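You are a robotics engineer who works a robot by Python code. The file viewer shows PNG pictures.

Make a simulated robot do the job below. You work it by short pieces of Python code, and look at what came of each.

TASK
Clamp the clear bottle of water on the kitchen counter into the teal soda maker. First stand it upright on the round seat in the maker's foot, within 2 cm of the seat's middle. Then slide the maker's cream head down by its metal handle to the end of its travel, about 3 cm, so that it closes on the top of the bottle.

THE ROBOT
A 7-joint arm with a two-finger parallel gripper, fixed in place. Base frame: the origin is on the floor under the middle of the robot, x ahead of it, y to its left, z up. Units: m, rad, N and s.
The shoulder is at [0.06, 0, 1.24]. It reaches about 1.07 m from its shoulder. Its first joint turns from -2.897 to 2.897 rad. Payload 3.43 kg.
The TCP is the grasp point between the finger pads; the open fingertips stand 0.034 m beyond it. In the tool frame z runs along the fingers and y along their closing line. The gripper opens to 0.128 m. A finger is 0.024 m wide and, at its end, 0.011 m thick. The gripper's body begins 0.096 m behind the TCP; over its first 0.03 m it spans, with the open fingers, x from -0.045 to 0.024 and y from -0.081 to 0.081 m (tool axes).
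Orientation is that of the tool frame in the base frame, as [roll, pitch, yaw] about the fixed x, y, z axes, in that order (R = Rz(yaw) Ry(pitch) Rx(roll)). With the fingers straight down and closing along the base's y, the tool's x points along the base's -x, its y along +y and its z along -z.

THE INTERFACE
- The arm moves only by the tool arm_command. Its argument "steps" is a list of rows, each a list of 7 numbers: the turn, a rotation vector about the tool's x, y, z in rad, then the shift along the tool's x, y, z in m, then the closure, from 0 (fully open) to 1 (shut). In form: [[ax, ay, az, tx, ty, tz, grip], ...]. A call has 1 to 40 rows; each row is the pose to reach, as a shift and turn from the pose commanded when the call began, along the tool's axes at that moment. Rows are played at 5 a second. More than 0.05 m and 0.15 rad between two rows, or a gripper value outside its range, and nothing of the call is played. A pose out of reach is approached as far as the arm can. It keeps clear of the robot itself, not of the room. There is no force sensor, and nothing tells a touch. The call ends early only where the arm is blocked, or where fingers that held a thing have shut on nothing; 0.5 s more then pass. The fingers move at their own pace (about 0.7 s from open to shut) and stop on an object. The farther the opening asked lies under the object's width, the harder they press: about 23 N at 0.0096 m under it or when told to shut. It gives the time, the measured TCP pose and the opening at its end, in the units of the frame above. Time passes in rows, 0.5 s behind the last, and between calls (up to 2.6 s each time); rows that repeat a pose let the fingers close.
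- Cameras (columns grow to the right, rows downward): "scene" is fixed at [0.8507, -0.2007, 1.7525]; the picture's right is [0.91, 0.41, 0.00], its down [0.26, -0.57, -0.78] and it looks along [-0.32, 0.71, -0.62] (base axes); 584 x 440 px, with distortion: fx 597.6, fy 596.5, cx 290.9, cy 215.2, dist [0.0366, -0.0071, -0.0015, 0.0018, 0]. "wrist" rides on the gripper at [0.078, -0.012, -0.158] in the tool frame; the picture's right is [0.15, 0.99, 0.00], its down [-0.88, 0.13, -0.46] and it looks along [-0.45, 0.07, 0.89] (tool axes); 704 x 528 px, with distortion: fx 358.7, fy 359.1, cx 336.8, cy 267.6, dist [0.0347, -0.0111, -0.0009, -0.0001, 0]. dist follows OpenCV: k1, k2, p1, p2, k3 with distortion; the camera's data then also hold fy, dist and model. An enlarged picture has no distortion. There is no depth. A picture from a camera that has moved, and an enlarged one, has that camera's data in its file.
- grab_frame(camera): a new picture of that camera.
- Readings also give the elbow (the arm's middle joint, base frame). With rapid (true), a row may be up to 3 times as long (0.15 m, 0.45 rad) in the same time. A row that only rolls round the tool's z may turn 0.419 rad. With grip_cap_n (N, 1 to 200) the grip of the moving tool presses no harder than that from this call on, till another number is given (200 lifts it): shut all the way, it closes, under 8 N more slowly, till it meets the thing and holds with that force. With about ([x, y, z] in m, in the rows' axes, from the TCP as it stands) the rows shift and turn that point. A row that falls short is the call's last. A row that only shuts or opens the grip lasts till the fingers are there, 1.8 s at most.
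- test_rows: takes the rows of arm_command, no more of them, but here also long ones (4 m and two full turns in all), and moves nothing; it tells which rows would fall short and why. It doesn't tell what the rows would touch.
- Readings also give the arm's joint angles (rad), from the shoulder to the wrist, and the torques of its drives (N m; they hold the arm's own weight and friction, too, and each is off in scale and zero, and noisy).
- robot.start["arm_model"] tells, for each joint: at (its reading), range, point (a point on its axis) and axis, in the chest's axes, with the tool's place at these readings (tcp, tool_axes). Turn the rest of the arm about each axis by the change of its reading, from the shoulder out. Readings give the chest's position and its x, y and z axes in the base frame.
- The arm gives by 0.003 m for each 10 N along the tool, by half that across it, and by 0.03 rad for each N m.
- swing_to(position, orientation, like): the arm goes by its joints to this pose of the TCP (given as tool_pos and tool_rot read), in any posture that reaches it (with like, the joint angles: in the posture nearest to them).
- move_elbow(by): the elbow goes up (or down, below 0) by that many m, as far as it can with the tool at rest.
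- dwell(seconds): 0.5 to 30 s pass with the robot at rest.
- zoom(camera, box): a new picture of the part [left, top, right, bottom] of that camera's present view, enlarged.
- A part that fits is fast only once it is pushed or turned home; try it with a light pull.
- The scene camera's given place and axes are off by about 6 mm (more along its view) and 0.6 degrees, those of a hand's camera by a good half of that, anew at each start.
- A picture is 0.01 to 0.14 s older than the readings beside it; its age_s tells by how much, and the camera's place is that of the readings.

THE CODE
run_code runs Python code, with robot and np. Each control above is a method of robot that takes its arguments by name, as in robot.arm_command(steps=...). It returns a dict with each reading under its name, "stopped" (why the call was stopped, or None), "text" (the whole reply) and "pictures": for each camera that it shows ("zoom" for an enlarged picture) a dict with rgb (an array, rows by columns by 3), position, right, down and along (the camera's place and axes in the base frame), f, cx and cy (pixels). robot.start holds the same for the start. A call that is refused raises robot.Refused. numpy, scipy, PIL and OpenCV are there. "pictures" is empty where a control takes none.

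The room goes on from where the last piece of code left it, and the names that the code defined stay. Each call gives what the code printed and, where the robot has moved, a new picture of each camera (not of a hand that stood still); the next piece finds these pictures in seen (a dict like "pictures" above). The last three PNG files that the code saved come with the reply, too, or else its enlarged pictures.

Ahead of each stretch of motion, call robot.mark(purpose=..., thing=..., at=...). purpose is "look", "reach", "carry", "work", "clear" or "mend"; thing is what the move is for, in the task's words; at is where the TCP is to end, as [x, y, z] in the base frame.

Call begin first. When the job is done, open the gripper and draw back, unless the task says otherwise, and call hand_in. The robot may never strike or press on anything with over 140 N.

Request:
begin()

```text
The code runs in /workdir/runs/start0.
t: 0.0
tool_pos: [0.4439, 0.2106, 1.3979]
tool_rot: [-3.141, 0.0, 3.141]
opening: 0.1282
joint angles: [0.442, 2.063, -0.977, 1.714, -0.937, 2.005, -1.571]
joint torques: [-0.04, 21.13, 11.28, -5.51, 0.02, -0.02, 0.12]
elbow: [0.4113, -0.1311, 1.465]
chest position: [0.0609, 0.0002, 1.2394]
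chest axes: [[1.0, -0.0002, 0.0001], [0.0002, 1.0, 0.0], [-0.0001, 0.0, 1.0]]
at 0 s; pictures: scene, wrist
```

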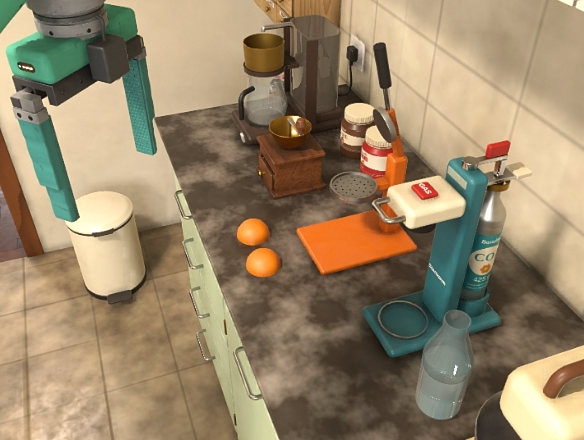

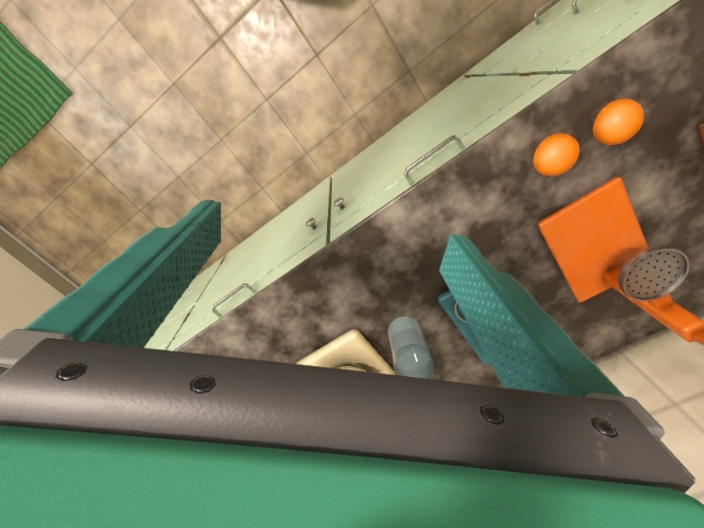

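```python
import cv2, json
from PIL import Image
print({k:v for k,v in robot.start.items() if k not in('pictures',)})
for c,p in robot.start['pictures'].items():
    print(c,{k:v for k,v in p.items() if k!='rgb'})
z1=robot.zoom(camera='scene',box=[340,120,560,285])
z2=robot.zoom(camera='scene',box=[340,270,560,435])
print({k:v for k,v in z1['pictures']['zoom'].items() if k!='rgb'}, z1['pictures']['zoom']['rgb'].shape)
```

```text
{'stopped': None, 'text': 't: 0.0\ntool_pos: [0.4439, 0.2106, 1.3979]\ntool_rot: [-3.141, 0.0, 3.141]\nopening: 0.1282\njoint angles: [0.442, 2.063, -0.977, 1.714, -0.937, 2.005, -1.571]\njoint torques: [-0.04, 21.13, 11.28, -5.51, 0.02, -0.02, 0.12]\nelbow: [0.4113, -0.1311, 1.465]\nchest position: [0.0609, 0.0002, 1.2394]\nchest axes: [[1.0, -0.0002, 0.0001], [0.0002, 1.0, 0.0], [-0.0001, 0.0, 1.0]]', 't': 0.0, 'tool_pos': [0.4439, 0.2106, 1.3979], 'tool_rot': [-3.141, 0.0, 3.141], 'opening': 0.1282, 'joint angles': [0.442, 2.063, -0.977, 1.714, -0.937, 2.005, -1.571], 'joint torques': [-0.04, 21.13, 11.28, -5.51, 0.02, -0.02, 0.12], 'elbow': [0.4113, -0.1311, 1.465], 'chest position': [0.0609, 0.0002, 1.2394], 'chest axes': [[1.0, -0.0002, 0.0001], [0.0002, 1.0, 0.0], [-0.0001, 0.0, 1.0]], 'arm_model': {'at': [0.44157, 2.06246, -0.97738, 1.71374, -0.93654, 2.00503, -1.57149], 'range': [[-2.86234, 2.86234], [-1.46608, 2.16421], [-2.56563, 2.56563], [0.03491, 2.56563], [-2.86234, 2.86234], [-2.00713, 2.00713], [-3.00197, 3.00197]], 'point': [[0.0001, 0.0, 0.1002], [0.0001, 0.0, 0.0002], [0.104, -0.0491, 0.0617], [0.3511, -0.1288, 0.2253], [0.3839, -0.027, 0.299], [0.3841, 0.2107, 0.4092], [0.3841, 0.2107, 0.3392]], 'axis': [[-0.0001, 0.0, -1.0], [-0.4274, -0.9041, 0.0], [0.797, -0.3768, 0.472], [-0.5928, -0.3383, 0.7308], [0.0009, 0.9072, 0.4207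], [-1.0, 0.0009, 0.0001], [-0.0001, 0.0001, -1.0]], 'slides': [False, False, False, False, False, False, False], 'tcp': [0.3841, 0.2107, 0.1582], 'tool_axes': [[-1.0, 0.0002, 0.0001], [0.0002, 1.0, 0.0001], [-0.0001, 0.0001, -1.0]]}}
scene {'position': array([ 0.8507, -0.2007,  1.7525]), 'right': array([0.9112, 0.412 , 0.    ]), 'down': array([ 0.2559, -0.566 , -0.7837]), 'along': array([-0.3229,  0.7141, -0.6212]), 'f': 597.6, 'cx': 290.9, 'cy': 215.2, 'fy': 596.5, 'dist': array([ 0.0366, -0.0071, -0.0015,  0.0018,  0.    ]), 'model': 'radial', 'age_s': 0.032}
wrist {'position': array([0.3678, 0.1996, 1.5558]), 'right': array([-1.455e-01,  9.894e-01,  3.000e-04]), 'down': array([0.8802, 0.1294, 0.4568]), 'along': array([ 0.4519,  0.0667, -0.8896]), 'f': 358.7, 'cx': 336.8, 'cy': 267.6, 'fy': 359.1, 'dist': array([ 0.0347, -0.0111, -0.0009, -0.0001,  0.    ]), 'model': 'radial', 'age_s': 0.051}
{'position': array([ 0.8507, -0.2007,  1.7525]), 'right': array([0.9112, 0.412 , 0.    ]), 'down': array([ 0.2559, -0.566 , -0.7837]), 'along': array([-0.3229,  0.7141, -0.6212]), 'f': 1603.1, 'cx': -131.3, 'cy': 255.2, 'age_s': 0.032} (443, 584, 3)
at 0 s; pictures: 002_zoom.png, 003_zoom.png
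```

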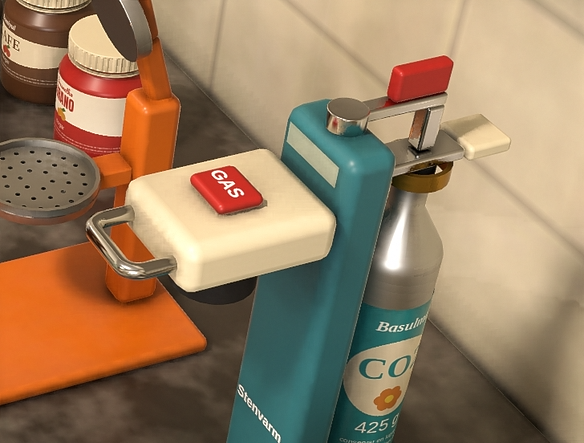

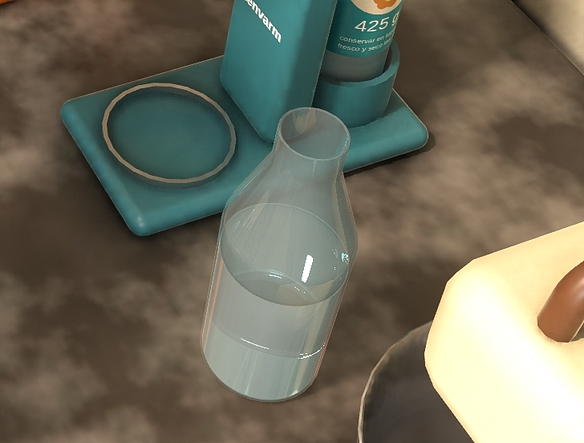

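```python
S0=robot.start['pictures']['scene']; W0=robot.start['pictures']['wrist']
Z1=z1['pictures']['zoom']; Z2=z2['pictures']['zoom']
def ray(p,u,v):
    fx=p['f']; fy=p.get('fy',fx)
    if p.get('dist') is not None:
        K=np.array([[fx,0,p['cx']],[0,fy,p['cy']],[0,0,1]])
        x,y=cv2.undistortPoints(np.array([[[u,v]]],float),K,np.array(p['dist'],float))[0,0]
    else:
        x=(u-p['cx'])/fx; y=(v-p['cy'])/fy
    d=x*np.array(p['right'])+y*np.array(p['down'])+np.array(p['along'])
    return np.array(p['position'],float),d/np.linalg.norm(d)
def proj(p,P):
    P=np.atleast_2d(P).astype(float)-p['position']
    Rm=np.array([p['right'],p['down'],p['along']])
    c=P@np.linalg.inv(Rm)
    x=c[:,0]/c[:,2]; y=c[:,1]/c[:,2]
    if p.get('dist') is not None:
        k1,k2,p1,p2,k3=p['dist']; r2=x*x+y*y; f=1+k1*r2+k2*r2*r2+k3*r2**3
        x,y=x*f+2*p1*x*y+p2*(r2+2*x*x), y*f+p1*(r2+2*y*y)+2*p2*x*y
    return np.c_[x*p['f']+p['cx'], y*p.get('fy',p['f'])+p['cy']]
def onz(p,u,v,z):
    o,d=ray(p,u,v); return o+d*(z-o[2])/d[2]
def tri(*obs):
    A=np.zeros((3,3)); b=np.zeros(3); rs=[]
    for p,u,v in obs:
        o,d=ray(p,u,v); M=np.eye(3)-np.outer(d,d); A+=M; b+=M@o; rs.append((o,M))
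    X=np.linalg.solve(A,b)
    return X,[round(float(np.linalg.norm(M@(X-o))),4) for o,M in rs]
def zoom(c,box): return robot.zoom(camera=c,box=box)['pictures']['zoom']
np.set_printoptions(precision=4,suppress=True)
Z3=zoom('wrist',[340,270,540,420])
Z4=zoom('wrist',[500,80,704,320])
Z5=zoom('scene',[220,160,440,325])
```

```text
at 0 s; pictures: 004_zoom.png, 005_zoom.png, 006_zoom.png
```

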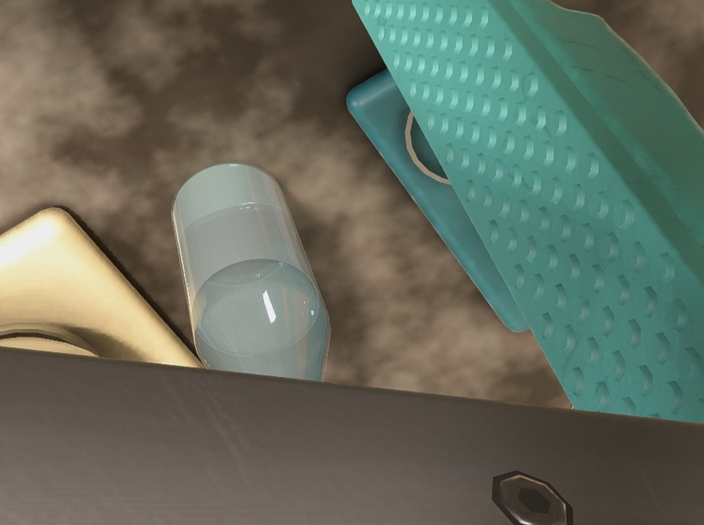

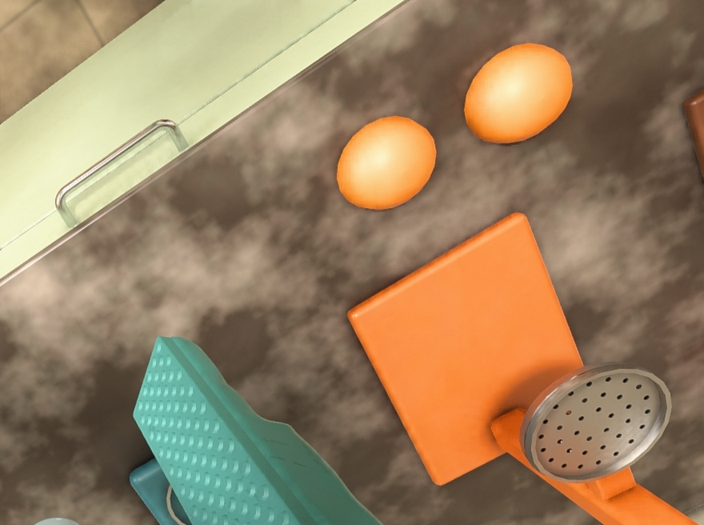

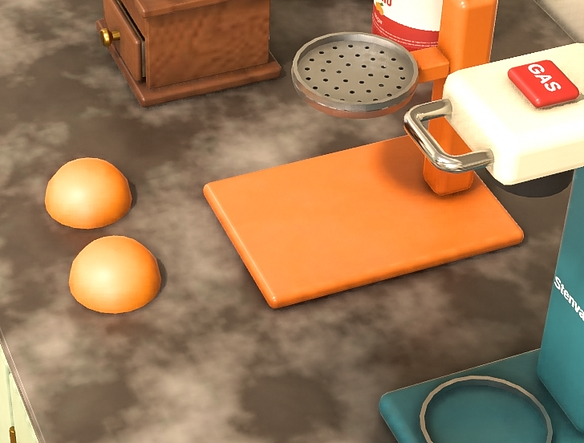

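```python
print('board FL',tri((Z5,206,187),(Z4,521,215)))
print('board FR',tri((Z5,274,302),(Z4,351,314)))
print('board BR',tri((Z5,521,234),(Z4,440,483)))
print('sieve',tri((Z5,354,70),(Z4,598,424)))
print('foot FR',tri((Z2,138,226),(Z3,352,100)))
print('foot BR',tri((Z2,425,137),(Z3,514,328)))
print('water',tri((Z2,287,253),(Z3,258,307)))
for z in (0.89,0.90,0.91,0.92):
    print(z,'seat',onz(Z2,169,133,z+0.02),'bottle base',onz(Z2,261,360,z),onz(Z3,227,210,z))
```

```text
board FL (array([0.4492, 0.7161, 0.915 ]), [0.0039, 0.0039])
board FR (array([0.5502, 0.6145, 0.914 ]), [0.0039, 0.0039])
board BR (array([0.7003, 0.7666, 0.9142]), [0.0038, 0.0038])
sieve (array([0.5634, 0.7314, 1.0564]), [0.0036, 0.0036])
foot FR (array([0.7347, 0.4728, 0.9179]), [0.0033, 0.0033])
foot BR (array([0.8919, 0.628 , 0.9167]), [0.0032, 0.0032])
water (array([0.8298, 0.4228, 1.0003]), [0.003, 0.003])
0.89 seat [0.7308 0.5695 0.91  ] bottle base [0.8316 0.4309 0.89  ] [0.8419 0.424  0.89  ]
0.9 seat [0.7322 0.5603 0.92  ] bottle base [0.8318 0.4236 0.9   ] [0.8348 0.4207 0.9   ]
0.91 seat [0.7337 0.5512 0.93  ] bottle base [0.832  0.4162 0.91  ] [0.8276 0.4173 0.91  ]
0.92 seat [0.7351 0.542  0.94  ] bottle base [0.8322 0.4089 0.92  ] [0.8205 0.4139 0.92  ]
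at 0 s; pictures: none, as the robot has not moved
```

```python
Z6=zoom('scene',[365,165,475,248])
Z7=zoom('scene',[355,280,465,363])
Z8=zoom('scene',[365,300,525,421])
```

```text
at 0 s; pictures: 007_zoom.png, 008_zoom.png, 009_zoom.png
```

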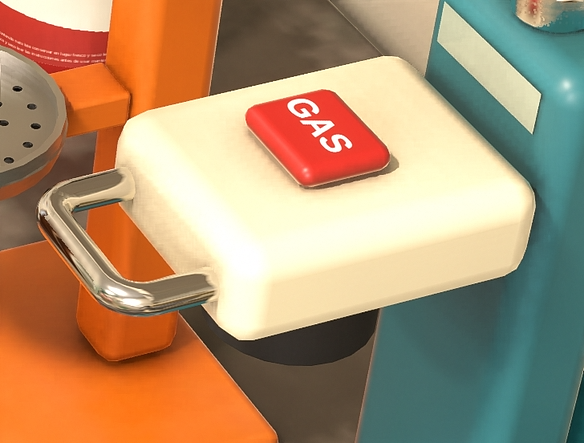

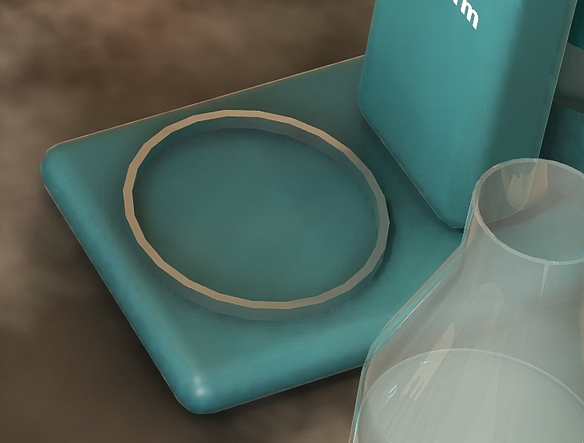

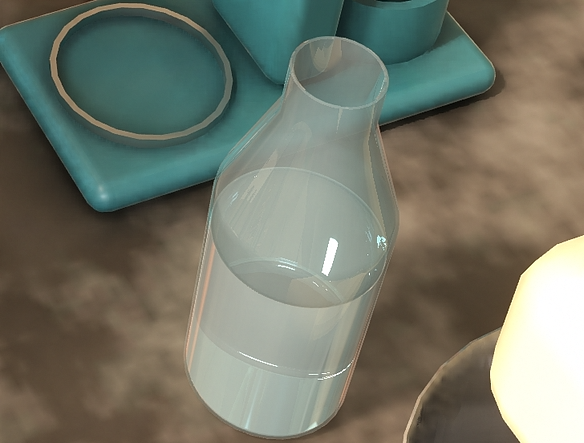

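```python
from scipy.optimize import least_squares
def fitc(p,pts,z):
    P=np.array([onz(p,u,v,z)[:2] for u,v in pts])
    r=least_squares(lambda q:np.linalg.norm(P-q[:2],axis=1)-q[2],[*P.mean(0),0.03])
    return r.x, np.abs(r.fun).max()
ring=[(123,191),(134,156),(160,128),(203,112),(253,111),(304,124),(351,148),(381,185),(389,225),(374,266),(346,293),(304,306),(252,308),(200,296),(154,267),(128,229)]
mouth=[(291,62),(302,43),(330,36),(366,46),(386,68),(386,90),(371,105),(345,109),(315,100),(296,83)]
water=[(212,220),(225,186),(262,168),(300,168),(350,184),(381,216),(386,255),(370,288),(335,306),(290,305),(240,282),(217,250)]
base=[(186,362),(193,389),(218,417),(250,434),(290,439),(320,427),(339,406)]
for z in (0.92,0.925,0.93): print('ring',z,fitc(Z7,ring,z))
for z in (0.89,0.90,0.91): print('base',z,fitc(Z8,base,z))
for z in (0.99,1.0,1.01): print('water',z,fitc(Z8,water,z))
for z in (1.08,1.09,1.10,1.11,1.12): print('mouth',z,fitc(Z8,mouth,z))
# foot
for nm,uv in dict(FL=(44,152),FR=(197,400),L=(364,57),R=(360,352)).items(): print(nm,onz(Z7,*uv,0.92))
print('counter edge',onz(S0,157,119,0.9),onz(S0,279,439,0.9),onz(S0,222,290,0.9))
print('wall',onz(S0,583,328,0.9),onz(S0,505,250,0.9))
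```

```text
ring 0.92 (array([0.7313, 0.5615, 0.0458]), np.float64(0.0008843593842321334))
ring 0.925 (array([0.732 , 0.5569, 0.0455]), np.float64(0.0008790479162871651))
ring 0.93 (array([0.7328, 0.5524, 0.0452]), np.float64(0.0008737364485270557))
base 0.89 (array([0.829 , 0.4364, 0.0353]), np.float64(0.00035586193468335053))
base 0.9 (array([0.8293, 0.429 , 0.0349]), np.float64(0.0003517359992644131))
base 0.91 (array([0.8295, 0.4217, 0.0345]), np.float64(0.00034761006369371517))
water 0.99 (array([0.8291, 0.435 , 0.0373]), np.float64(0.001305161110549527))
water 1.0 (array([0.8294, 0.4267, 0.0368]), np.float64(0.0012880442431347158))
water 1.01 (array([0.8297, 0.4184, 0.0363]), np.float64(0.0012709273758769873))
mouth 1.08 (array([0.8282, 0.447 , 0.0196]), np.float64(0.0003252085737628918))
mouth 1.09 (array([0.8285, 0.4374, 0.0193]), np.float64(0.00032037275897742537))
mouth 1.1 (array([0.8289, 0.4278, 0.019 ]), np.float64(0.00031553694415868347))
mouth 1.11 (array([0.8292, 0.4181, 0.0187]), np.float64(0.00031070112936371075))
mouth 1.12 (array([0.8295, 0.4085, 0.0184]), np.float64(0.00030586531455650476))
FL [0.6569 0.5556 0.92  ]
FR [0.7375 0.4732 0.92  ]
L [0.7476 0.6475 0.92  ]
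R [0.7807 0.5143 0.92  ]
counter edge [-0.1268  1.0267  0.9   ] [0.6218 0.2601 0.9   ] [0.3816 0.505  0.9   ]
wall [1.0343 0.6949 0.9   ] [0.8716 0.8576 0.9   ]
at 0 s; pictures: none, as the robot has not moved
```

```python
th=np.radians(44.6); A=np.array([np.cos(th),np.sin(th),0]); B=np.array([-np.sin(th),np.cos(th),0]); UP=np.array([0,0,1.])
seat=np.array([0.732,0.557,0.0])
def loc(P): P=np.array(P)-seat; return np.array([P@A,P@B,P[2]])
def onb(p,u,v,b):
    o,d=ray(p,u,v); return o+d*(b-(o-seat)@B)/(d@B)
print('GAS centre',loc(onb(Z6,319,130,0)))
print('handle bar mid',loc(onb(Z6,78,250,0)))
for z in (1.17,1.18,1.19,1.2,1.21):
    print(z,'roots',loc(onz(Z6,128,184,z)),loc(onz(Z6,212,285,z)),'bar',loc(onz(Z6,78,250,z)))
for z in (1.19,1.2,1.21,1.22):
    print(z,'top corners',[loc(onz(Z6,*uv,z))[:2] for uv in [(127,119),(396,56),(530,186),(255,262)]])
cup=[(226,346),(250,358),(290,366),(330,363),(360,350),(373,336)]
for z in (1.12,1.13,1.14,1.15,1.16,1.17):
    q,e=fitc(Z6,cup,z); print(z,loc([q[0],q[1],z]),q[2],e)
print('column',loc(onz(Z7,360,110,.92)),loc(onz(Z7,455,229,.92)))
print('foot',loc(onz(Z7,44,152,.92)),loc(onz(Z7,197,400,.92)))
print('bottle',loc([0.829,0.427,0.9]))
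Z9=zoom('scene',[424,319,584,440])
Z10=zoom('wrist',[270,290,430,410])
```

```text
GAS centre [-0.0001 -0.      1.2167]
handle bar mid [-0.0745  0.      1.1933]
1.17 roots [-0.0299  0.0499  1.17  ] [-0.0298 -0.0025  1.17  ] bar [-0.059   0.0259  1.17  ]
1.18 roots [-0.037   0.0383  1.18  ] [-0.037  -0.0132  1.18  ] bar [-0.0656  0.0148  1.18  ]
1.19 roots [-0.0442  0.0268  1.19  ] [-0.0441 -0.0238  1.19  ] bar [-0.0723  0.0036  1.19  ]
1.2 roots [-0.0514  0.0152  1.2   ] [-0.0513 -0.0345  1.2   ] bar [-0.079  -0.0075  1.2   ]
1.21 roots [-0.0586  0.0037  1.21  ] [-0.0585 -0.0451  1.21  ] bar [-0.0856 -0.0186  1.21  ]
1.19 top corners [array([-0.0293,  0.0561]), array([0.0646, 0.057 ]), array([ 0.066, -0.015]), array([-0.0276, -0.0188])]
1.2 top corners [array([-0.0367,  0.044 ]), array([0.0555, 0.0449]), array([ 0.0569, -0.0258]), array([-0.035 , -0.0295])]
1.21 top corners [array([-0.0441,  0.0319]), array([0.0464, 0.0328]), array([ 0.0478, -0.0366]), array([-0.0425, -0.0403])]
1.22 top corners [array([-0.0516,  0.0199]), array([0.0373, 0.0208]), array([ 0.0386, -0.0474]), array([-0.05 , -0.051])]
1.12 [0.0221 0.0327 1.12  ] 0.028628322463949748 0.00014742374926243057
1.13 [0.0147 0.0223 1.13  ] 0.02817570076540677 0.000145092938998264
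1.14 [0.0072 0.0119 1.14  ] 0.02772307906699062 0.00014276212873942998
1.15 [-0.0002  0.0016  1.15  ] 0.02727045736828828 0.00014043131847836163
1.16 [-0.0076 -0.0088  1.16  ] 0.026817835669580094 0.0001381005082068086
1.17 [-0.015  -0.0192  1.17  ] 0.02636521397114523 0.00013576969795181526
column [0.0599 0.031  0.92  ] [ 0.0622 -0.0292  0.92  ]
foot [-0.0544  0.0517  0.92  ] [-0.055  -0.0635  0.92  ]
bottle [-0.0222 -0.1607  0.9   ]
at 0 s; pictures: 010_zoom.png, 011_zoom.png
```

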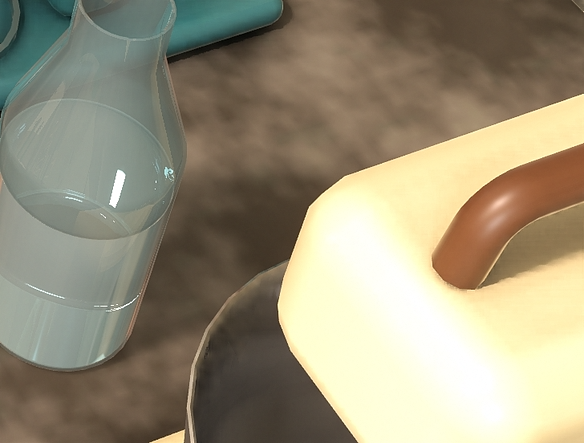

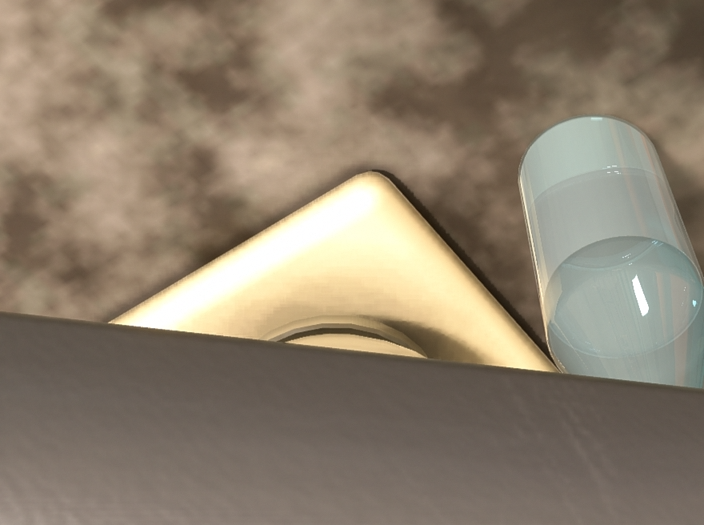

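```python
from scipy.spatial.transform import Rotation as Rot, Slerp
print('mixer base',[loc(onz(Z10,*uv,0.92)) for uv in [(372,172),(110,322),(555,370)]])
for z in (1.15,1.2,1.25,1.3): print('mixer head',z,[loc(onz(Z9,*uv,z)) for uv in [(345,175),(583,95),(470,270)]])
bowl=[(288,261),(236,290),(207,325),(191,370),(186,420)]
for z in (1.0,1.05,1.1): 
    q,e=fitc(Z9,bowl,z); print('bowl',loc([q[0],q[1],z]),q[2],e)
am=robot.start['arm_model']; CH=np.array(robot.start['chest position'])
def fk(q,allp=False):
    R=np.eye(3); t=np.zeros(3); pts=[]
    for i in range(7):
        ax=np.array(am['axis'][i]); ax=ax/np.linalg.norm(ax); p=np.array(am['point'][i])
        pts.append(R@p+t+CH)
        Ri=Rot.from_rotvec(ax*(q[i]-am['at'][i])).as_matrix()
        t=R@(p-Ri@p)+t; R=R@Ri
    P=R@np.array(am['tcp'])+t+CH; Rt=R@np.array(am['tool_axes']).T
    return (P,Rt,pts) if allp else (P,Rt)
def toolR(az,pitch,roll=0):
    az,pitch,roll=np.radians([az,pitch,roll])
    z=np.array([np.cos(az)*np.cos(pitch),np.sin(az)*np.cos(pitch),-np.sin(pitch)])
    x=np.array([np.cos(az)*np.sin(pitch),np.sin(az)*np.sin(pitch),np.cos(pitch)])
    return np.c_[x,np.cross(z,x),z]@Rot.from_rotvec([0,0,roll]).as_matrix()
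lo,hi=np.array(am['range']).T
def ik(P,R,q0,w=0.01):
    def f(q):
        p,r=fk(q); return np.r_[(p-P)*3,Rot.from_matrix(r@R.T).as_rotvec(),w*(q-q0)]
    r=least_squares(f,np.clip(q0,lo+1e-3,hi-1e-3),bounds=(lo,hi)); return r.x,np.linalg.norm(r.fun[:6])
cur=robot.start
def pose(r): return np.array(r['tool_pos']),Rot.from_euler('xyz',r['tool_rot']).as_matrix()
def row(P0,R0,P,R,g): return [*Rot.from_matrix(R0.T@R).as_rotvec(),*(R0.T@(P-P0)),g]
P0,R0=pose(cur)
bot=np.array([0.829,0.425,0.9])
for roll in (0,180):
  for pitch in (10,20):
    R=toolR(44.6,pitch,roll); P=bot+UP*0.085-R[:,2]*0.14
    sl=Slerp([0,1],Rot.from_matrix([R0,R])); q=np.array(cur['joint angles'])
    print('roll',roll,'pitch',pitch,'angle',np.degrees(Rot.from_matrix(R0.T@R).magnitude()))
    for s in np.linspace(0,1,21)[1:]:
        q,e=ik(P0+(P-P0)*s,sl(s).as_matrix(),q)
        if round(s*20)%5==0: print('  ',q,round(e,4),fk(q,1)[2][3])
    print(robot.test_rows(steps=[row(P0,R0,P,R,0),row(P0,R0,bot+UP*0.085,R,0),row(P0,R0,seat+UP*1.02-A*0.1,R,0),row(P0,R0,seat+UP*1.02,R,0)])['text'])
```

```text
mixer base [array([-0.1022, -0.2496,  0.92  ]), array([-0.1039, -0.416 ,  0.92  ]), array([ 0.0626, -0.2454,  0.92  ])]
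mixer head 1.15 [array([-0.0276, -0.2865,  1.15  ]), array([ 0.0713, -0.2867,  1.15  ]), array([-0.0131, -0.3316,  1.15  ])]
mixer head 1.2 [array([-0.0624, -0.3144,  1.2   ]), array([ 0.0282, -0.3146,  1.2   ]), array([-0.0491, -0.3558,  1.2   ])]
mixer head 1.25 [array([-0.0973, -0.3423,  1.25  ]), array([-0.0148, -0.3425,  1.25  ]), array([-0.0852, -0.38  ,  1.25  ])]
mixer head 1.3 [array([-0.1321, -0.3702,  1.3   ]), array([-0.0579, -0.3704,  1.3   ]), array([-0.1212, -0.4041,  1.3   ])]
bowl [ 0.0304 -0.3226  1.    ] 0.09258218555978102 0.00046388014430999436
bowl [-0.0013 -0.3426  1.05  ] 0.08643054533132301 0.00043305754312401856
bowl [-0.0331 -0.3625  1.1   ] 0.08027890509898782 0.00040223494196674203
roll 0 pitch 10 angle 146.19857752201278
   [ 0.5673  1.799  -1.054   1.8178 -1.0596  1.5907 -1.2379] 0.0 [ 0.4331 -0.1952  1.3574]
   [ 0.6763  1.5099 -1.1865  1.9449 -1.3359  1.1405 -0.8676] 0.0 [ 0.4235 -0.2426  1.2283]
   [ 0.711   1.1629 -1.3281  2.0004 -1.9073  0.7837 -0.327 ] 0.0001 [ 0.3918 -0.2328  1.0761]
   [ 0.5322  0.6301 -1.1524  1.8814 -2.655   0.6777  0.1533] 0.0001 [ 0.3118 -0.1046  0.8982]
would fall short: row 3, 4 (row 3: joint 5 at its end (1 is at the shoulder); short by 0.023 m and 0.0 rad; another posture of the arm reaches the last pose)
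roll 0 pitch 20 angle 143.77309311248118
   [ 0.5511  1.841  -1.0697  1.7935 -1.0533  1.6164 -1.2135] 0.0 [ 0.4319 -0.1861  1.3743]
   [ 0.6447  1.6078 -1.2005  1.9052 -1.3072  1.1895 -0.8   ] 0.0 [ 0.4303 -0.2303  1.2703]
   [ 0.6674  1.3462 -1.3498  1.9716 -1.8468  0.8492 -0.1834] 0.0001 [ 0.4197 -0.2322  1.1515]
   [ 0.5277  0.8935 -1.2618  1.8924 -2.6073  0.8515  0.4097] 0.0 [ 0.3797 -0.1409  0.9769]
would fall short: row 3, 4 (row 3: joint 5 at its end (1 is at the shoulder); short by 0.047 m and 0.0 rad; another posture of the arm reaches the last pose)
roll 180 pitch 10 angle 89.75885582728083
   [ 0.4904  1.8884 -1.0409  1.9797 -1.3791  1.7468 -1.7241] 0.0 [ 0.436  -0.1604  1.3947]
   [ 0.5527  1.6809 -1.2288  2.1737 -1.9111  1.4508 -1.8377] 0.0 [ 0.4474 -0.1933  1.3008]
   [ 0.6154  1.4095 -1.4908  2.1722 -2.5296  1.0843 -1.9729] 0.0 [ 0.4349 -0.2147  1.173 ]
   [ 0.6349  0.8914 -1.4584  1.8815 -2.8623  0.5624 -2.5049] 0.0001 [ 0.3593 -0.1696  0.9701]
would fall short: row 3, 4 (row 3: joint 5, 7 at its end (1 is at the shoulder); short by 0.077 m and 0.0 rad; another posture of the arm reaches the last pose)
roll 180 pitch 20 angle 81.47090155058049
   [ 0.4711  1.8982 -1.0441  1.9311 -1.343   1.7746 -1.7508] 0.0 [ 0.4377 -0.1524  1.3986]
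   [ 0.5184  1.7102 -1.2018  2.09   -1.7975  1.4968 -1.9024] 0.0 [ 0.4517 -0.1792  1.3145]
   [ 0.5669  1.4824 -1.4181  2.103  -2.2988  1.1548 -2.0647] 0.0 [ 0.4481 -0.1988  1.2074]
   [ 0.5858  1.2255 -1.5758  1.8925 -2.7274  0.6767 -2.2493] 0.0 [ 0.4241 -0.1921  1.0923]
would fall short: row 3, 4 (row 3: joint 5 at its end (1 is at the shoulder); short by 0.046 m and 0.0 rad; another posture of the arm reaches the last pose)
at 0 s; pictures: scene, wrist
```

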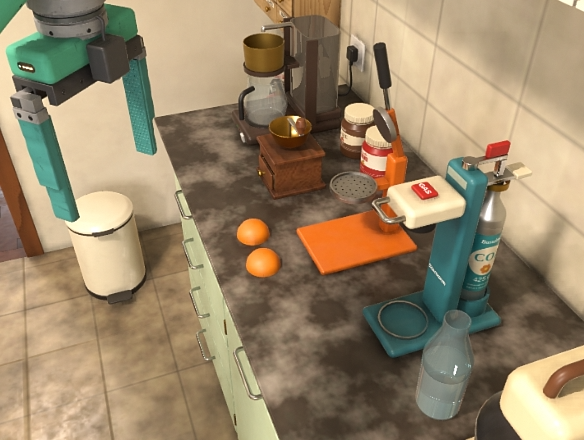

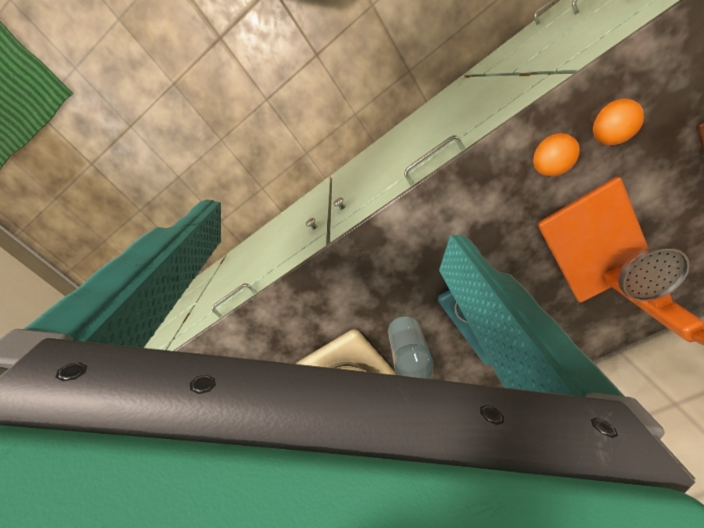

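```python
q0=np.array(cur['joint angles'])
def ik_el(P,R,qs,q3):
    def f(q):
        p,r=fk(q); return np.r_[(p-P)*3,Rot.from_matrix(r@R.T).as_rotvec(),0.3*(q[2]-q3)]
    r=least_squares(f,np.clip(qs,lo+1e-3,hi-1e-3),bounds=(lo,hi)); return r.x,np.linalg.norm(r.fun[:6])
hb=seat-A*0.0745+UP*1.191
for roll in (0,180):
  for q3 in (-0.6,-1.0,-1.4):
    pitch=15
    Rg=toolR(35,pitch,roll); Rs=toolR(44.6,pitch,roll)
    keys=[('pre',bot+UP*0.085-Rg[:,2]*0.16+UP*0.04,Rg),('grasp',bot+UP*0.085,Rg),('preseat',seat+UP*1.025-A*0.10,Rs),('seat',seat+UP*1.005,Rs),('back',seat+UP*1.04-A*0.13,Rs)]
    best=None
    for j7 in (-2,0,2):
        q,e=ik_el(keys[0][1],keys[0][2],np.array([0.3,1.7,q3,1.8,0,-0.7,j7]),q3)
        if best is None or e<best[1]: best=(q,e)
    q=best[0]; print('roll',roll,'q3',q3)
    for nm,P,R in keys:
        q,e=ik(P,R,q); print('  ',nm,q.round(2),round(e,3),fk(q,1)[2][3].round(2))
    for r2 in (90,-90):
        qq,e=ik(hb-A*0.012,toolR(44.6,0,r2),q); print('   handle',r2,qq.round(2),round(e,3))
```

```text
roll 0 q3 -0.6
   pre [ 0.08  0.48 -0.62  2.05  0.21 -1.11 -3.  ] 0.0 [0.29 0.   0.87]
   grasp [-0.09  0.67 -0.6   1.46  0.19 -0.72 -2.95] 0.0 [0.35 0.05 0.92]
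   preseat [-0.12  0.52 -0.68  1.87  0.15 -0.96 -2.94] 0.0 [0.3  0.05 0.88]
   seat [-0.25  0.69 -0.64  1.51  0.15 -0.77 -2.88] 0.0 [0.35 0.1  0.92]
   back [-0.1   0.48 -0.66  1.98  0.16 -1.03 -2.96] 0.0 [0.29 0.05 0.87]
   handle 90 [-0.53  0.6  -0.15  1.92  0.16 -0.94 -1.59] 0.0
   handle -90 [ 0.24  1.57 -1.69  1.92 -0.13 -0.9  -3.  ] 0.0
roll 0 q3 -1.0
   pre [ 0.35  0.63 -1.    2.05  0.21 -1.06 -2.75] 0.0 [ 0.33 -0.06  0.9 ]
   grasp [ 0.09  0.78 -0.93  1.46  0.16 -0.68 -2.67] 0.0 [0.39 0.   0.95]
   preseat [ 0.11  0.66 -1.03  1.87  0.14 -0.93 -2.68] 0.0 [0.35 0.   0.91]
   seat [-0.08  0.81 -0.96  1.51  0.14 -0.74 -2.61] 0.0 [0.39 0.06 0.96]
   back [ 0.15  0.63 -1.04  1.98  0.15 -1.   -2.7 ] 0.0 [ 0.34 -0.01  0.9 ]
   handle 90 [-0.29  0.64 -0.45  1.92  0.14 -0.91 -1.39] 0.0
   handle -90 [ 0.24  1.57 -1.69  1.92 -0.13 -0.9  -3.  ] 0.0
roll 0 q3 -1.4
   pre [ 0.54  0.97 -1.4   2.05  0.17 -0.99 -2.28] 0.0 [ 0.39 -0.15  1.  ]
   grasp [ 0.23  1.   -1.32  1.46  0.09 -0.65 -2.22] 0.0 [ 0.43 -0.05  1.01]
   preseat [ 0.26  0.96 -1.4   1.87  0.08 -0.89 -2.24] 0.0 [ 0.42 -0.05  0.99]
   seat [ 0.05  1.03 -1.33  1.51  0.09 -0.71 -2.2 ] 0.0 [0.44 0.02 1.02]
   back [ 0.31  0.97 -1.43  1.98  0.1  -0.95 -2.23] 0.0 [ 0.42 -0.07  1.  ]
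   handle 90 [-0.06  0.75 -0.78  1.92  0.1  -0.89 -1.13] 0.0
   handle -90 [ 0.23  1.63 -1.74  1.92 -0.14 -0.91 -2.92] 0.0
roll 180 q3 -0.6
   pre [ 0.07  0.48 -0.6   2.05  0.21 -1.11  0.13] 0.0 [0.29 0.01 0.87]
   grasp [-0.1   0.66 -0.58  1.46  0.19 -0.72  0.18] 0.0 [0.35 0.05 0.92]
   preseat [-0.13  0.51 -0.66  1.87  0.15 -0.96  0.19] 0.0 [0.3  0.06 0.88]
   seat [-0.26  0.68 -0.62  1.51  0.15 -0.77  0.25] 0.0 [0.34 0.1  0.92]
   back [-0.12  0.47 -0.64  1.98  0.16 -1.04  0.17] 0.0 [0.28 0.05 0.87]
   handle 90 [ 0.16  1.01 -1.18  1.92  0.02 -0.87 -0.69] 0.0
   handle -90 [-0.54  0.6  -0.13  1.92  0.17 -0.94  1.55] 0.0
roll 180 q3 -1.0
   pre [ 0.35  0.63 -1.    2.05  0.21 -1.06  0.39] 0.0 [ 0.33 -0.06  0.9 ]
   grasp [ 0.09  0.78 -0.93  1.46  0.16 -0.68  0.47] 0.0 [0.39 0.   0.95]
   preseat [ 0.11  0.66 -1.03  1.87  0.14 -0.93  0.46] 0.0 [0.35 0.   0.91]
   seat [-0.08  0.81 -0.96  1.51  0.13 -0.74  0.53] 0.0 [0.39 0.06 0.96]
   back [ 0.15  0.63 -1.04  1.98  0.15 -1.    0.44] 0.0 [ 0.34 -0.01  0.9 ]
   handle 90 [ 0.24  1.27 -1.44  1.92 -0.06 -0.87 -0.28] 0.0
   handle -90 [-0.29  0.64 -0.45  1.92  0.14 -0.91  1.75] 0.0
roll 180 q3 -1.4
   pre [ 0.54  0.97 -1.4   2.05  0.17 -0.99  0.86] 0.0 [ 0.39 -0.15  1.  ]
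   grasp [ 0.23  1.   -1.32  1.46  0.09 -0.65  0.92] 0.0 [ 0.43 -0.05  1.01]
   preseat [ 0.26  0.96 -1.4   1.87  0.08 -0.89  0.9 ] 0.0 [ 0.42 -0.05  0.99]
   seat [ 0.05  1.03 -1.33  1.51  0.09 -0.71  0.94] 0.0 [0.44 0.02 1.02]
   back [ 0.31  0.97 -1.43  1.98  0.1  -0.95  0.91] 0.0 [ 0.42 -0.07  1.  ]
   handle 90 [ 0.23  1.63 -1.74  1.92 -0.14 -0.91  0.22] 0.0
   handle -90 [-0.06  0.75 -0.78  1.92  0.1  -0.89  2.01] 0.0
at 0 s; pictures: none, as the robot has not moved
```

```python
for pitch,azg,azs in ((25,35,44.6),(30,35,44.6),(30,40,44.6),(30,44.6,44.6),(35,40,44.6)):
    Rg=toolR(azg,pitch,180); Rs=toolR(azs,pitch,180); Rh=toolR(44.6,pitch,-90); Rh2=toolR(44.6,pitch,90)
    hg=np.r_[Rg[:2,2],0]; hg/=np.linalg.norm(hg)
    keys=[('pre',bot+UP*0.14-hg*0.16,Rg),('grasp',bot+UP*0.085,Rg),('lift',bot+UP*0.125-A*0.06,Rg),('preseat',seat+UP*1.025-A*0.08,Rs),('seat',seat+UP*1.005,Rs),('back',seat+UP*1.04-A*0.13,Rs),('preh',hb-Rh[:,2]*0.08,Rh),('h',hb-Rh[:,2]*0.02,Rh),('hd',hb-Rh[:,2]*0.02-UP*0.03,Rh)]
    print(pitch,azg,azs,robot.test_rows(steps=[row(P0,R0,P,R,0) for _,P,R in keys])['text'])
    q=q0.copy(); Pp,Rp=P0,R0
    for nm,P,R in keys:
        sl=Slerp([0,1],Rot.from_matrix([Rp,R]))
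        for s in np.linspace(0,1,9)[1:]: q,e=ik(Pp+(P-Pp)*s,sl(s).as_matrix(),q)
        Pp,Rp=P,R
        if azg==40: print('  ',nm,q.round(2),round(e,3),fk(q,1)[2][3].round(2))
def circ(c,r,z,n=60):
    t=np.linspace(0,2*np.pi,n); return np.c_[c[0]+r*np.cos(t),c[1]+r*np.sin(t),np.full(n,z)]
def overlay(p,curves,name,sc=2):
    im=cv2.resize(np.ascontiguousarray(p['rgb']),None,fx=sc,fy=sc,interpolation=cv2.INTER_CUBIC)
    for c in curves:
        uv=(proj(p,c)+0.5)*sc-0.5
        cv2.polylines(im,[np.round(uv*16).astype(np.int32)],False,(255,0,255),1,cv2.LINE_AA,4)
    Image.fromarray(im).save(name)
c=[0.8293,0.429]
overlay(Z8,[circ(c,.035,.9),circ(c,.037,.91),circ(c,.037,.997),circ(c,.037,1.02),circ(c,.019,1.08),circ(c,.019,1.099)],'o.png')
```

```text
25 35 44.6 every row is in reach
30 35 44.6 every row is in reach
30 40 44.6 every row is in reach
   pre [ 0.56  1.35 -1.58  1.98 -2.58  0.91 -2.17] 0.0 [ 0.44 -0.19  1.14]
   grasp [ 0.23  1.34 -1.58  1.41 -2.52  0.66 -2.27] 0.0 [ 0.48 -0.06  1.14]
   lift [ 0.37  1.37 -1.57  1.65 -2.52  0.78 -2.23] 0.0 [ 0.47 -0.12  1.15]
   preseat [ 0.18  1.32 -1.55  1.77 -2.66  0.96 -2.09] 0.0 [ 0.48 -0.04  1.13]
   seat [ 0.03  1.33 -1.54  1.47 -2.62  0.82 -2.15] 0.0 [0.48 0.03 1.14]
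   back [ 0.27  1.33 -1.55  1.94 -2.67  1.05 -2.06] 0.0 [ 0.48 -0.07  1.14]
   preh [ 0.05  1.19 -0.9   1.96 -2.51  1.52 -0.94] 0.0 [0.48 0.01 1.1 ]
   h [ 0.    1.18 -0.93  1.81 -2.56  1.41 -0.98] 0.0 [0.47 0.03 1.1 ]
   hd [ 0.02  1.13 -0.96  1.82 -2.59  1.37 -0.98] 0.0 [0.46 0.03 1.07]
30 44.6 44.6 every row is in reach
35 40 44.6 every row is in reach
   pre [ 0.54  1.39 -1.56  1.96 -2.45  0.96 -2.22] 0.0 [ 0.45 -0.18  1.16]
   grasp [ 0.2   1.37 -1.57  1.37 -2.37  0.72 -2.38] 0.0 [ 0.49 -0.05  1.15]
   lift [ 0.34  1.4  -1.55  1.62 -2.39  0.83 -2.32] 0.0 [ 0.48 -0.11  1.17]
   preseat [ 0.16  1.37 -1.54  1.74 -2.53  1.   -2.14] 0.0 [ 0.49 -0.03  1.15]
   seat [ 0.01  1.37 -1.54  1.43 -2.48  0.86 -2.23] 0.0 [0.49 0.04 1.16]
   back [ 0.25  1.37 -1.54  1.91 -2.54  1.08 -2.1 ] 0.0 [ 0.48 -0.07  1.16]
   preh [ 0.05  1.28 -0.92  1.89 -2.4   1.56 -0.91] 0.0 [0.49 0.01 1.14]
   h [ 0.    1.25 -0.96  1.76 -2.45  1.45 -0.95] 0.0 [0.48 0.03 1.13]
   hd [ 0.02  1.21 -0.99  1.77 -2.49  1.42 -0.95] 0.0 [0.48 0.03 1.11]
at 0 s; pictures: scene, wrist, o.png
```

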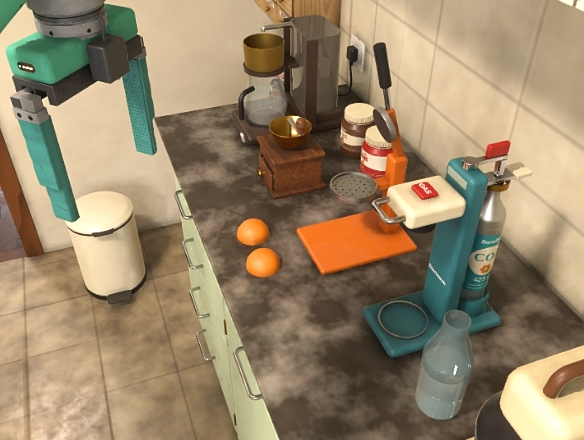

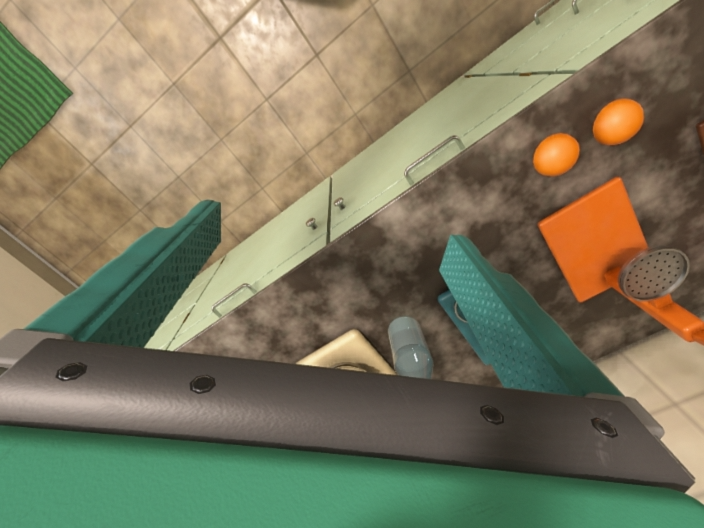

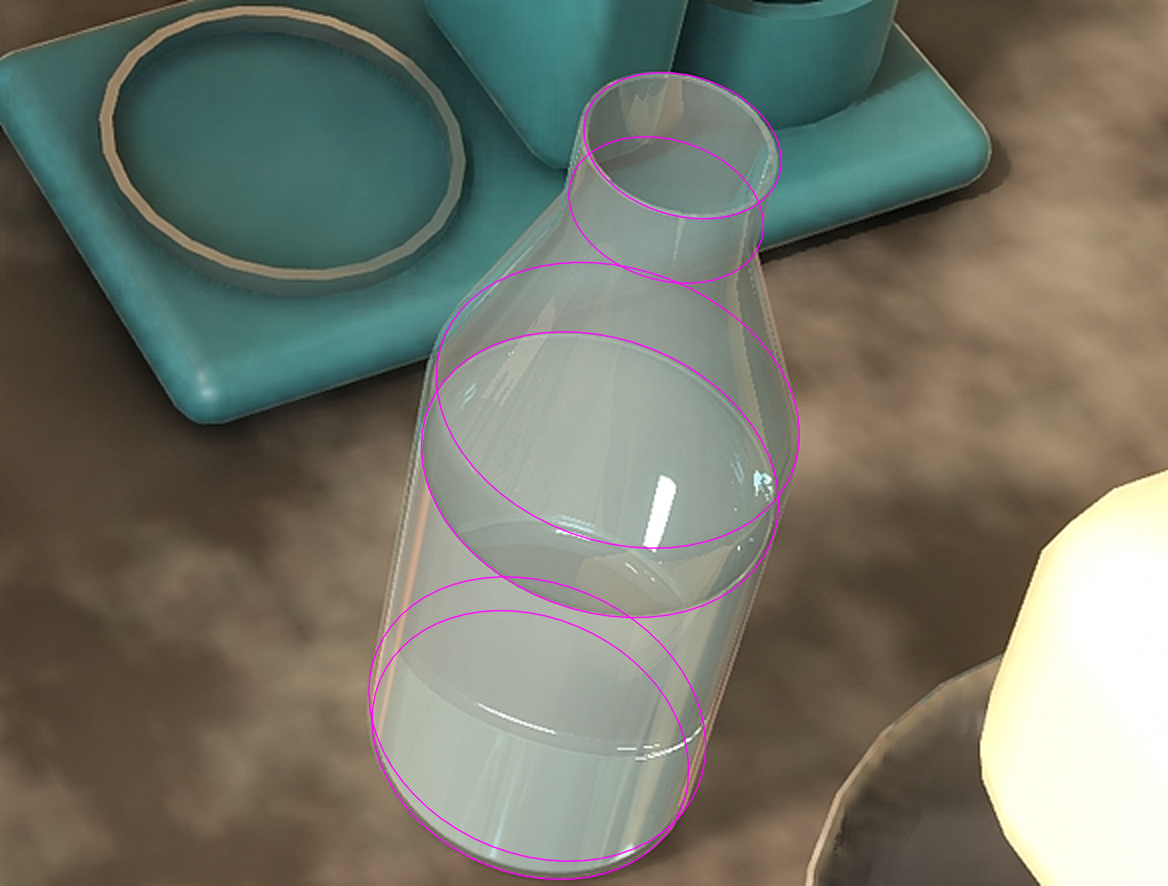

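```python
from scipy.interpolate import BSpline
cmdP,cmdR=P0.copy(),R0.copy(); cmdG=0.0
def ease(t): return t*t*(3-2*t)
def plan(ctrl,R1=None,n=15,g1=None,rspan=(0,1),gspan=(0,1)):
    """B-spline through control polygon from the commanded pose"""
    pts=np.array([cmdP]+list(ctrl)); k=min(2,len(pts)-1); m=len(pts)
    kn=np.r_[np.zeros(k),np.linspace(0,1,m-k+1),np.ones(k)]
    C=BSpline(kn,pts,k)(np.linspace(0,1,400)); L=np.r_[0,np.cumsum(np.linalg.norm(np.diff(C,axis=0),axis=1))]+np.arange(400)*1e-12; L/=L[-1]
    R1=cmdR if R1 is None else R1; g1=cmdG if g1 is None else g1
    sl=Slerp([0,1],Rot.from_matrix([cmdR,R1])); out=[]
    for t in np.linspace(0,1,n+1)[1:]:
        s=ease(t); P=np.array([np.interp(s,L,C[:,i]) for i in range(3)])
        sr=ease(np.clip((t-rspan[0])/(rspan[1]-rspan[0]),0,1)); sg=np.clip((t-gspan[0])/(gspan[1]-gspan[0]),0,1)
        out.append((P,sl(sr).as_matrix(),float(cmdG+(g1-cmdG)*sg)))
    return out
def rows(path): return [[float(x) for x in row(cmdP,cmdR,*w)] for w in path]
def go(path,**kw):
    global cmdP,cmdR,cmdG,cur
    cur=robot.arm_command(steps=rows(path),**kw)
    cmdP,cmdR,cmdG=path[-1]
    P,R=pose(cur); print(cur['text']); print('stopped',cur['stopped'],'err',P-cmdP,Rot.from_matrix(R@cmdR.T).as_rotvec())
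    return cur
Rg=toolR(40,30,180); hg=np.array([np.cos(np.radians(40)),np.sin(np.radians(40)),0])
pre=bot+UP*0.115-hg*0.13
path=plan([pre-hg*0.13+UP*0.07,pre],Rg,n=19)
print(robot.test_rows(steps=rows(path))['text'])
robot.mark(purpose='reach',thing='clear bottle of water',at=[float(x) for x in bot+UP*0.088])
go(path);
```

```text
every row is in reach
t: 4.2
tool_pos: [0.7296, 0.3417, 1.0154]
tool_rot: [3.137, 1.046, -2.447]
opening: 0.1282
joint angles: [0.503, 1.319, -1.593, 1.878, -2.604, 0.866, -2.183]
joint torques: [0.06, 25.24, 16.28, 3.61, -0.77, -0.55, 0.16]
elbow: [0.4478, -0.1668, 1.1311]
joints allow a turn about the tool's z of: [6.283, -1.571]
chest position: [0.0609, 0.0002, 1.2394]
chest axes: [[1.0, -0.0002, 0.0], [0.0002, 1.0, 0.0], [0.0, 0.0, 1.0]]
stopped None err [0.0002 0.0003 0.0004] [0.001  0.0024 0.0004]
at 4 s; pictures: scene, wrist
```

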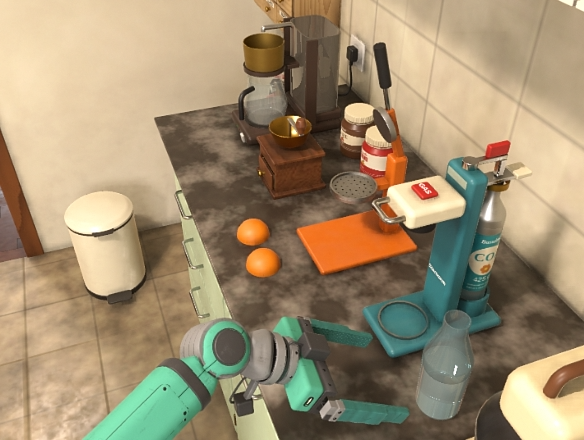

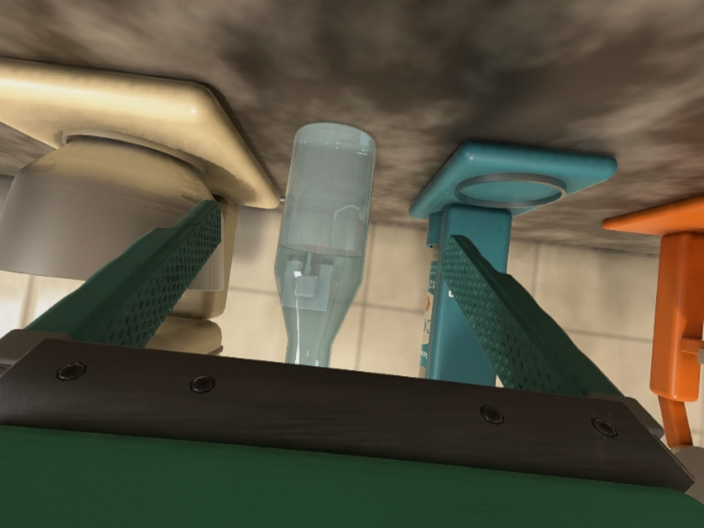

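```python
W1=seen['wrist']; S1=seen['scene']; cur1=cur
print({k:v for k,v in W1.items() if k!='rgb'})
Y1=zoom('wrist',[160,110,506,370]); Y2=zoom('wrist',[440,120,620,255]); Y3=zoom('scene',[290,310,450,431])
```

```text
{'position': array([0.6017, 0.2208, 1.0277]), 'right': array([-0.6933,  0.7095, -0.1261]), 'down': array([-0.0465,  0.1306,  0.9903]), 'along': array([ 0.7191,  0.6925, -0.0575]), 'f': 358.7, 'cx': 336.8, 'cy': 267.6, 'fy': 359.1, 'dist': array([ 0.0347, -0.0111, -0.0009, -0.0001,  0.    ]), 'model': 'radial', 'age_s': 0.021}
at 4 s; pictures: 026_zoom.png, 027_zoom.png, 028_zoom.png
```

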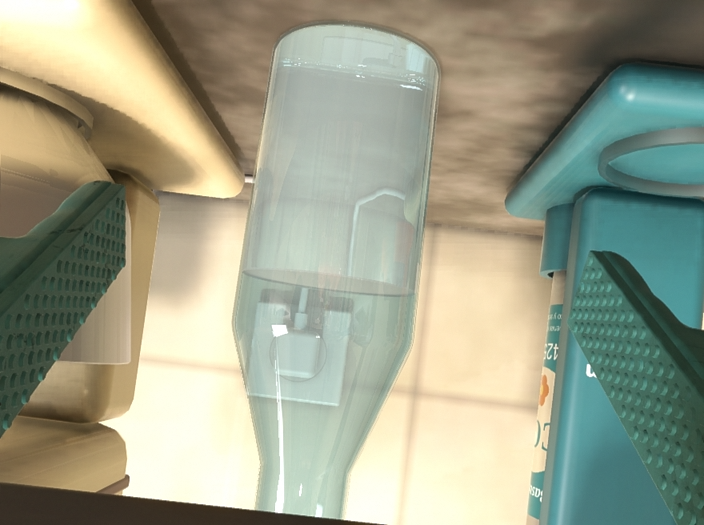

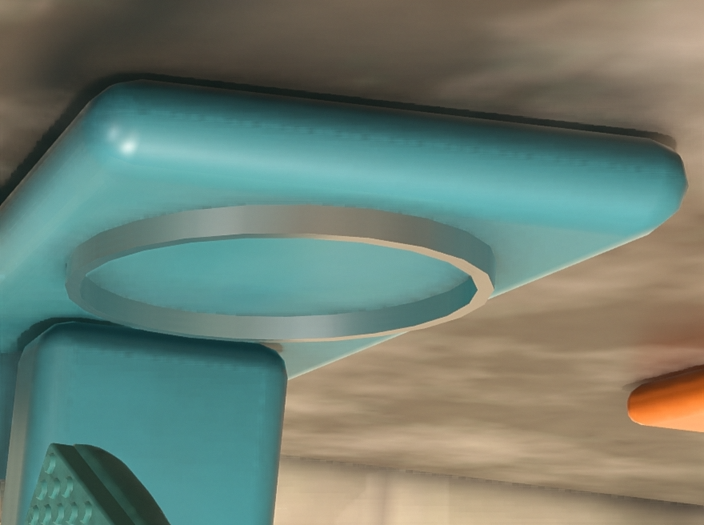

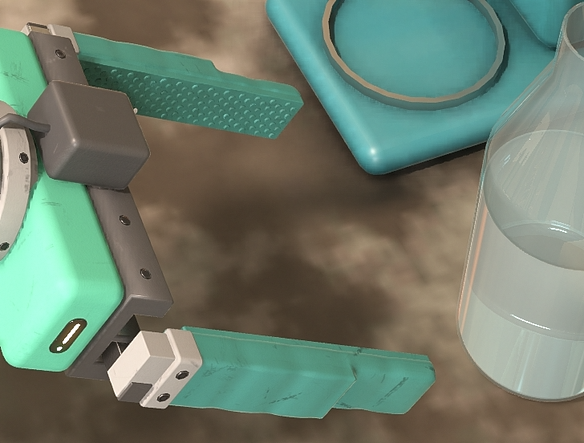

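```python
Y4=zoom('wrist',[170,180,290,270]); Y5=zoom('wrist',[400,215,520,305])
a=Image.fromarray(Y4['rgb']); b=Image.fromarray(Y5['rgb'])
a.save('a.png'); b.save('b.png')
Image.fromarray(S0['rgb'][120:235,40:170]).resize((130*7,115*7),Image.BICUBIC).save('c.png')
P1,R1=pose(cur1)
for sy in (-1,1):
    for sx in (-1,1):
        t=np.array([sx*0.012,sy*0.0641,0.034])
        print(sx,sy,'wr',proj(Y4 if sy<0 else Y5,P1+R1@t),'Y3',proj(Y3,P1+R1@t),'S0',(proj(S0,P0+R0@t)-[40,120]+.5)*7-.5)
```

```text
-1 -1 wr [[300.8691 351.785 ]] Y3 [[428.8557 369.4568]] S0 [[285.6205 715.8879]]
1 -1 wr [[302.0716 117.6879]] Y3 [[394.1437 407.3939]] S0 [[156.0948 673.9152]]
-1 1 wr [[219.9325 318.435 ]] Y3 [[304.9939 117.9435]] S0 [[790.4955 282.0893]]
1 1 wr [[286.906  103.3564]] Y3 [[275.1403 154.7809]] S0 [[672.673  250.0695]]
at 4 s; pictures: a.png, b.png, c.png
```

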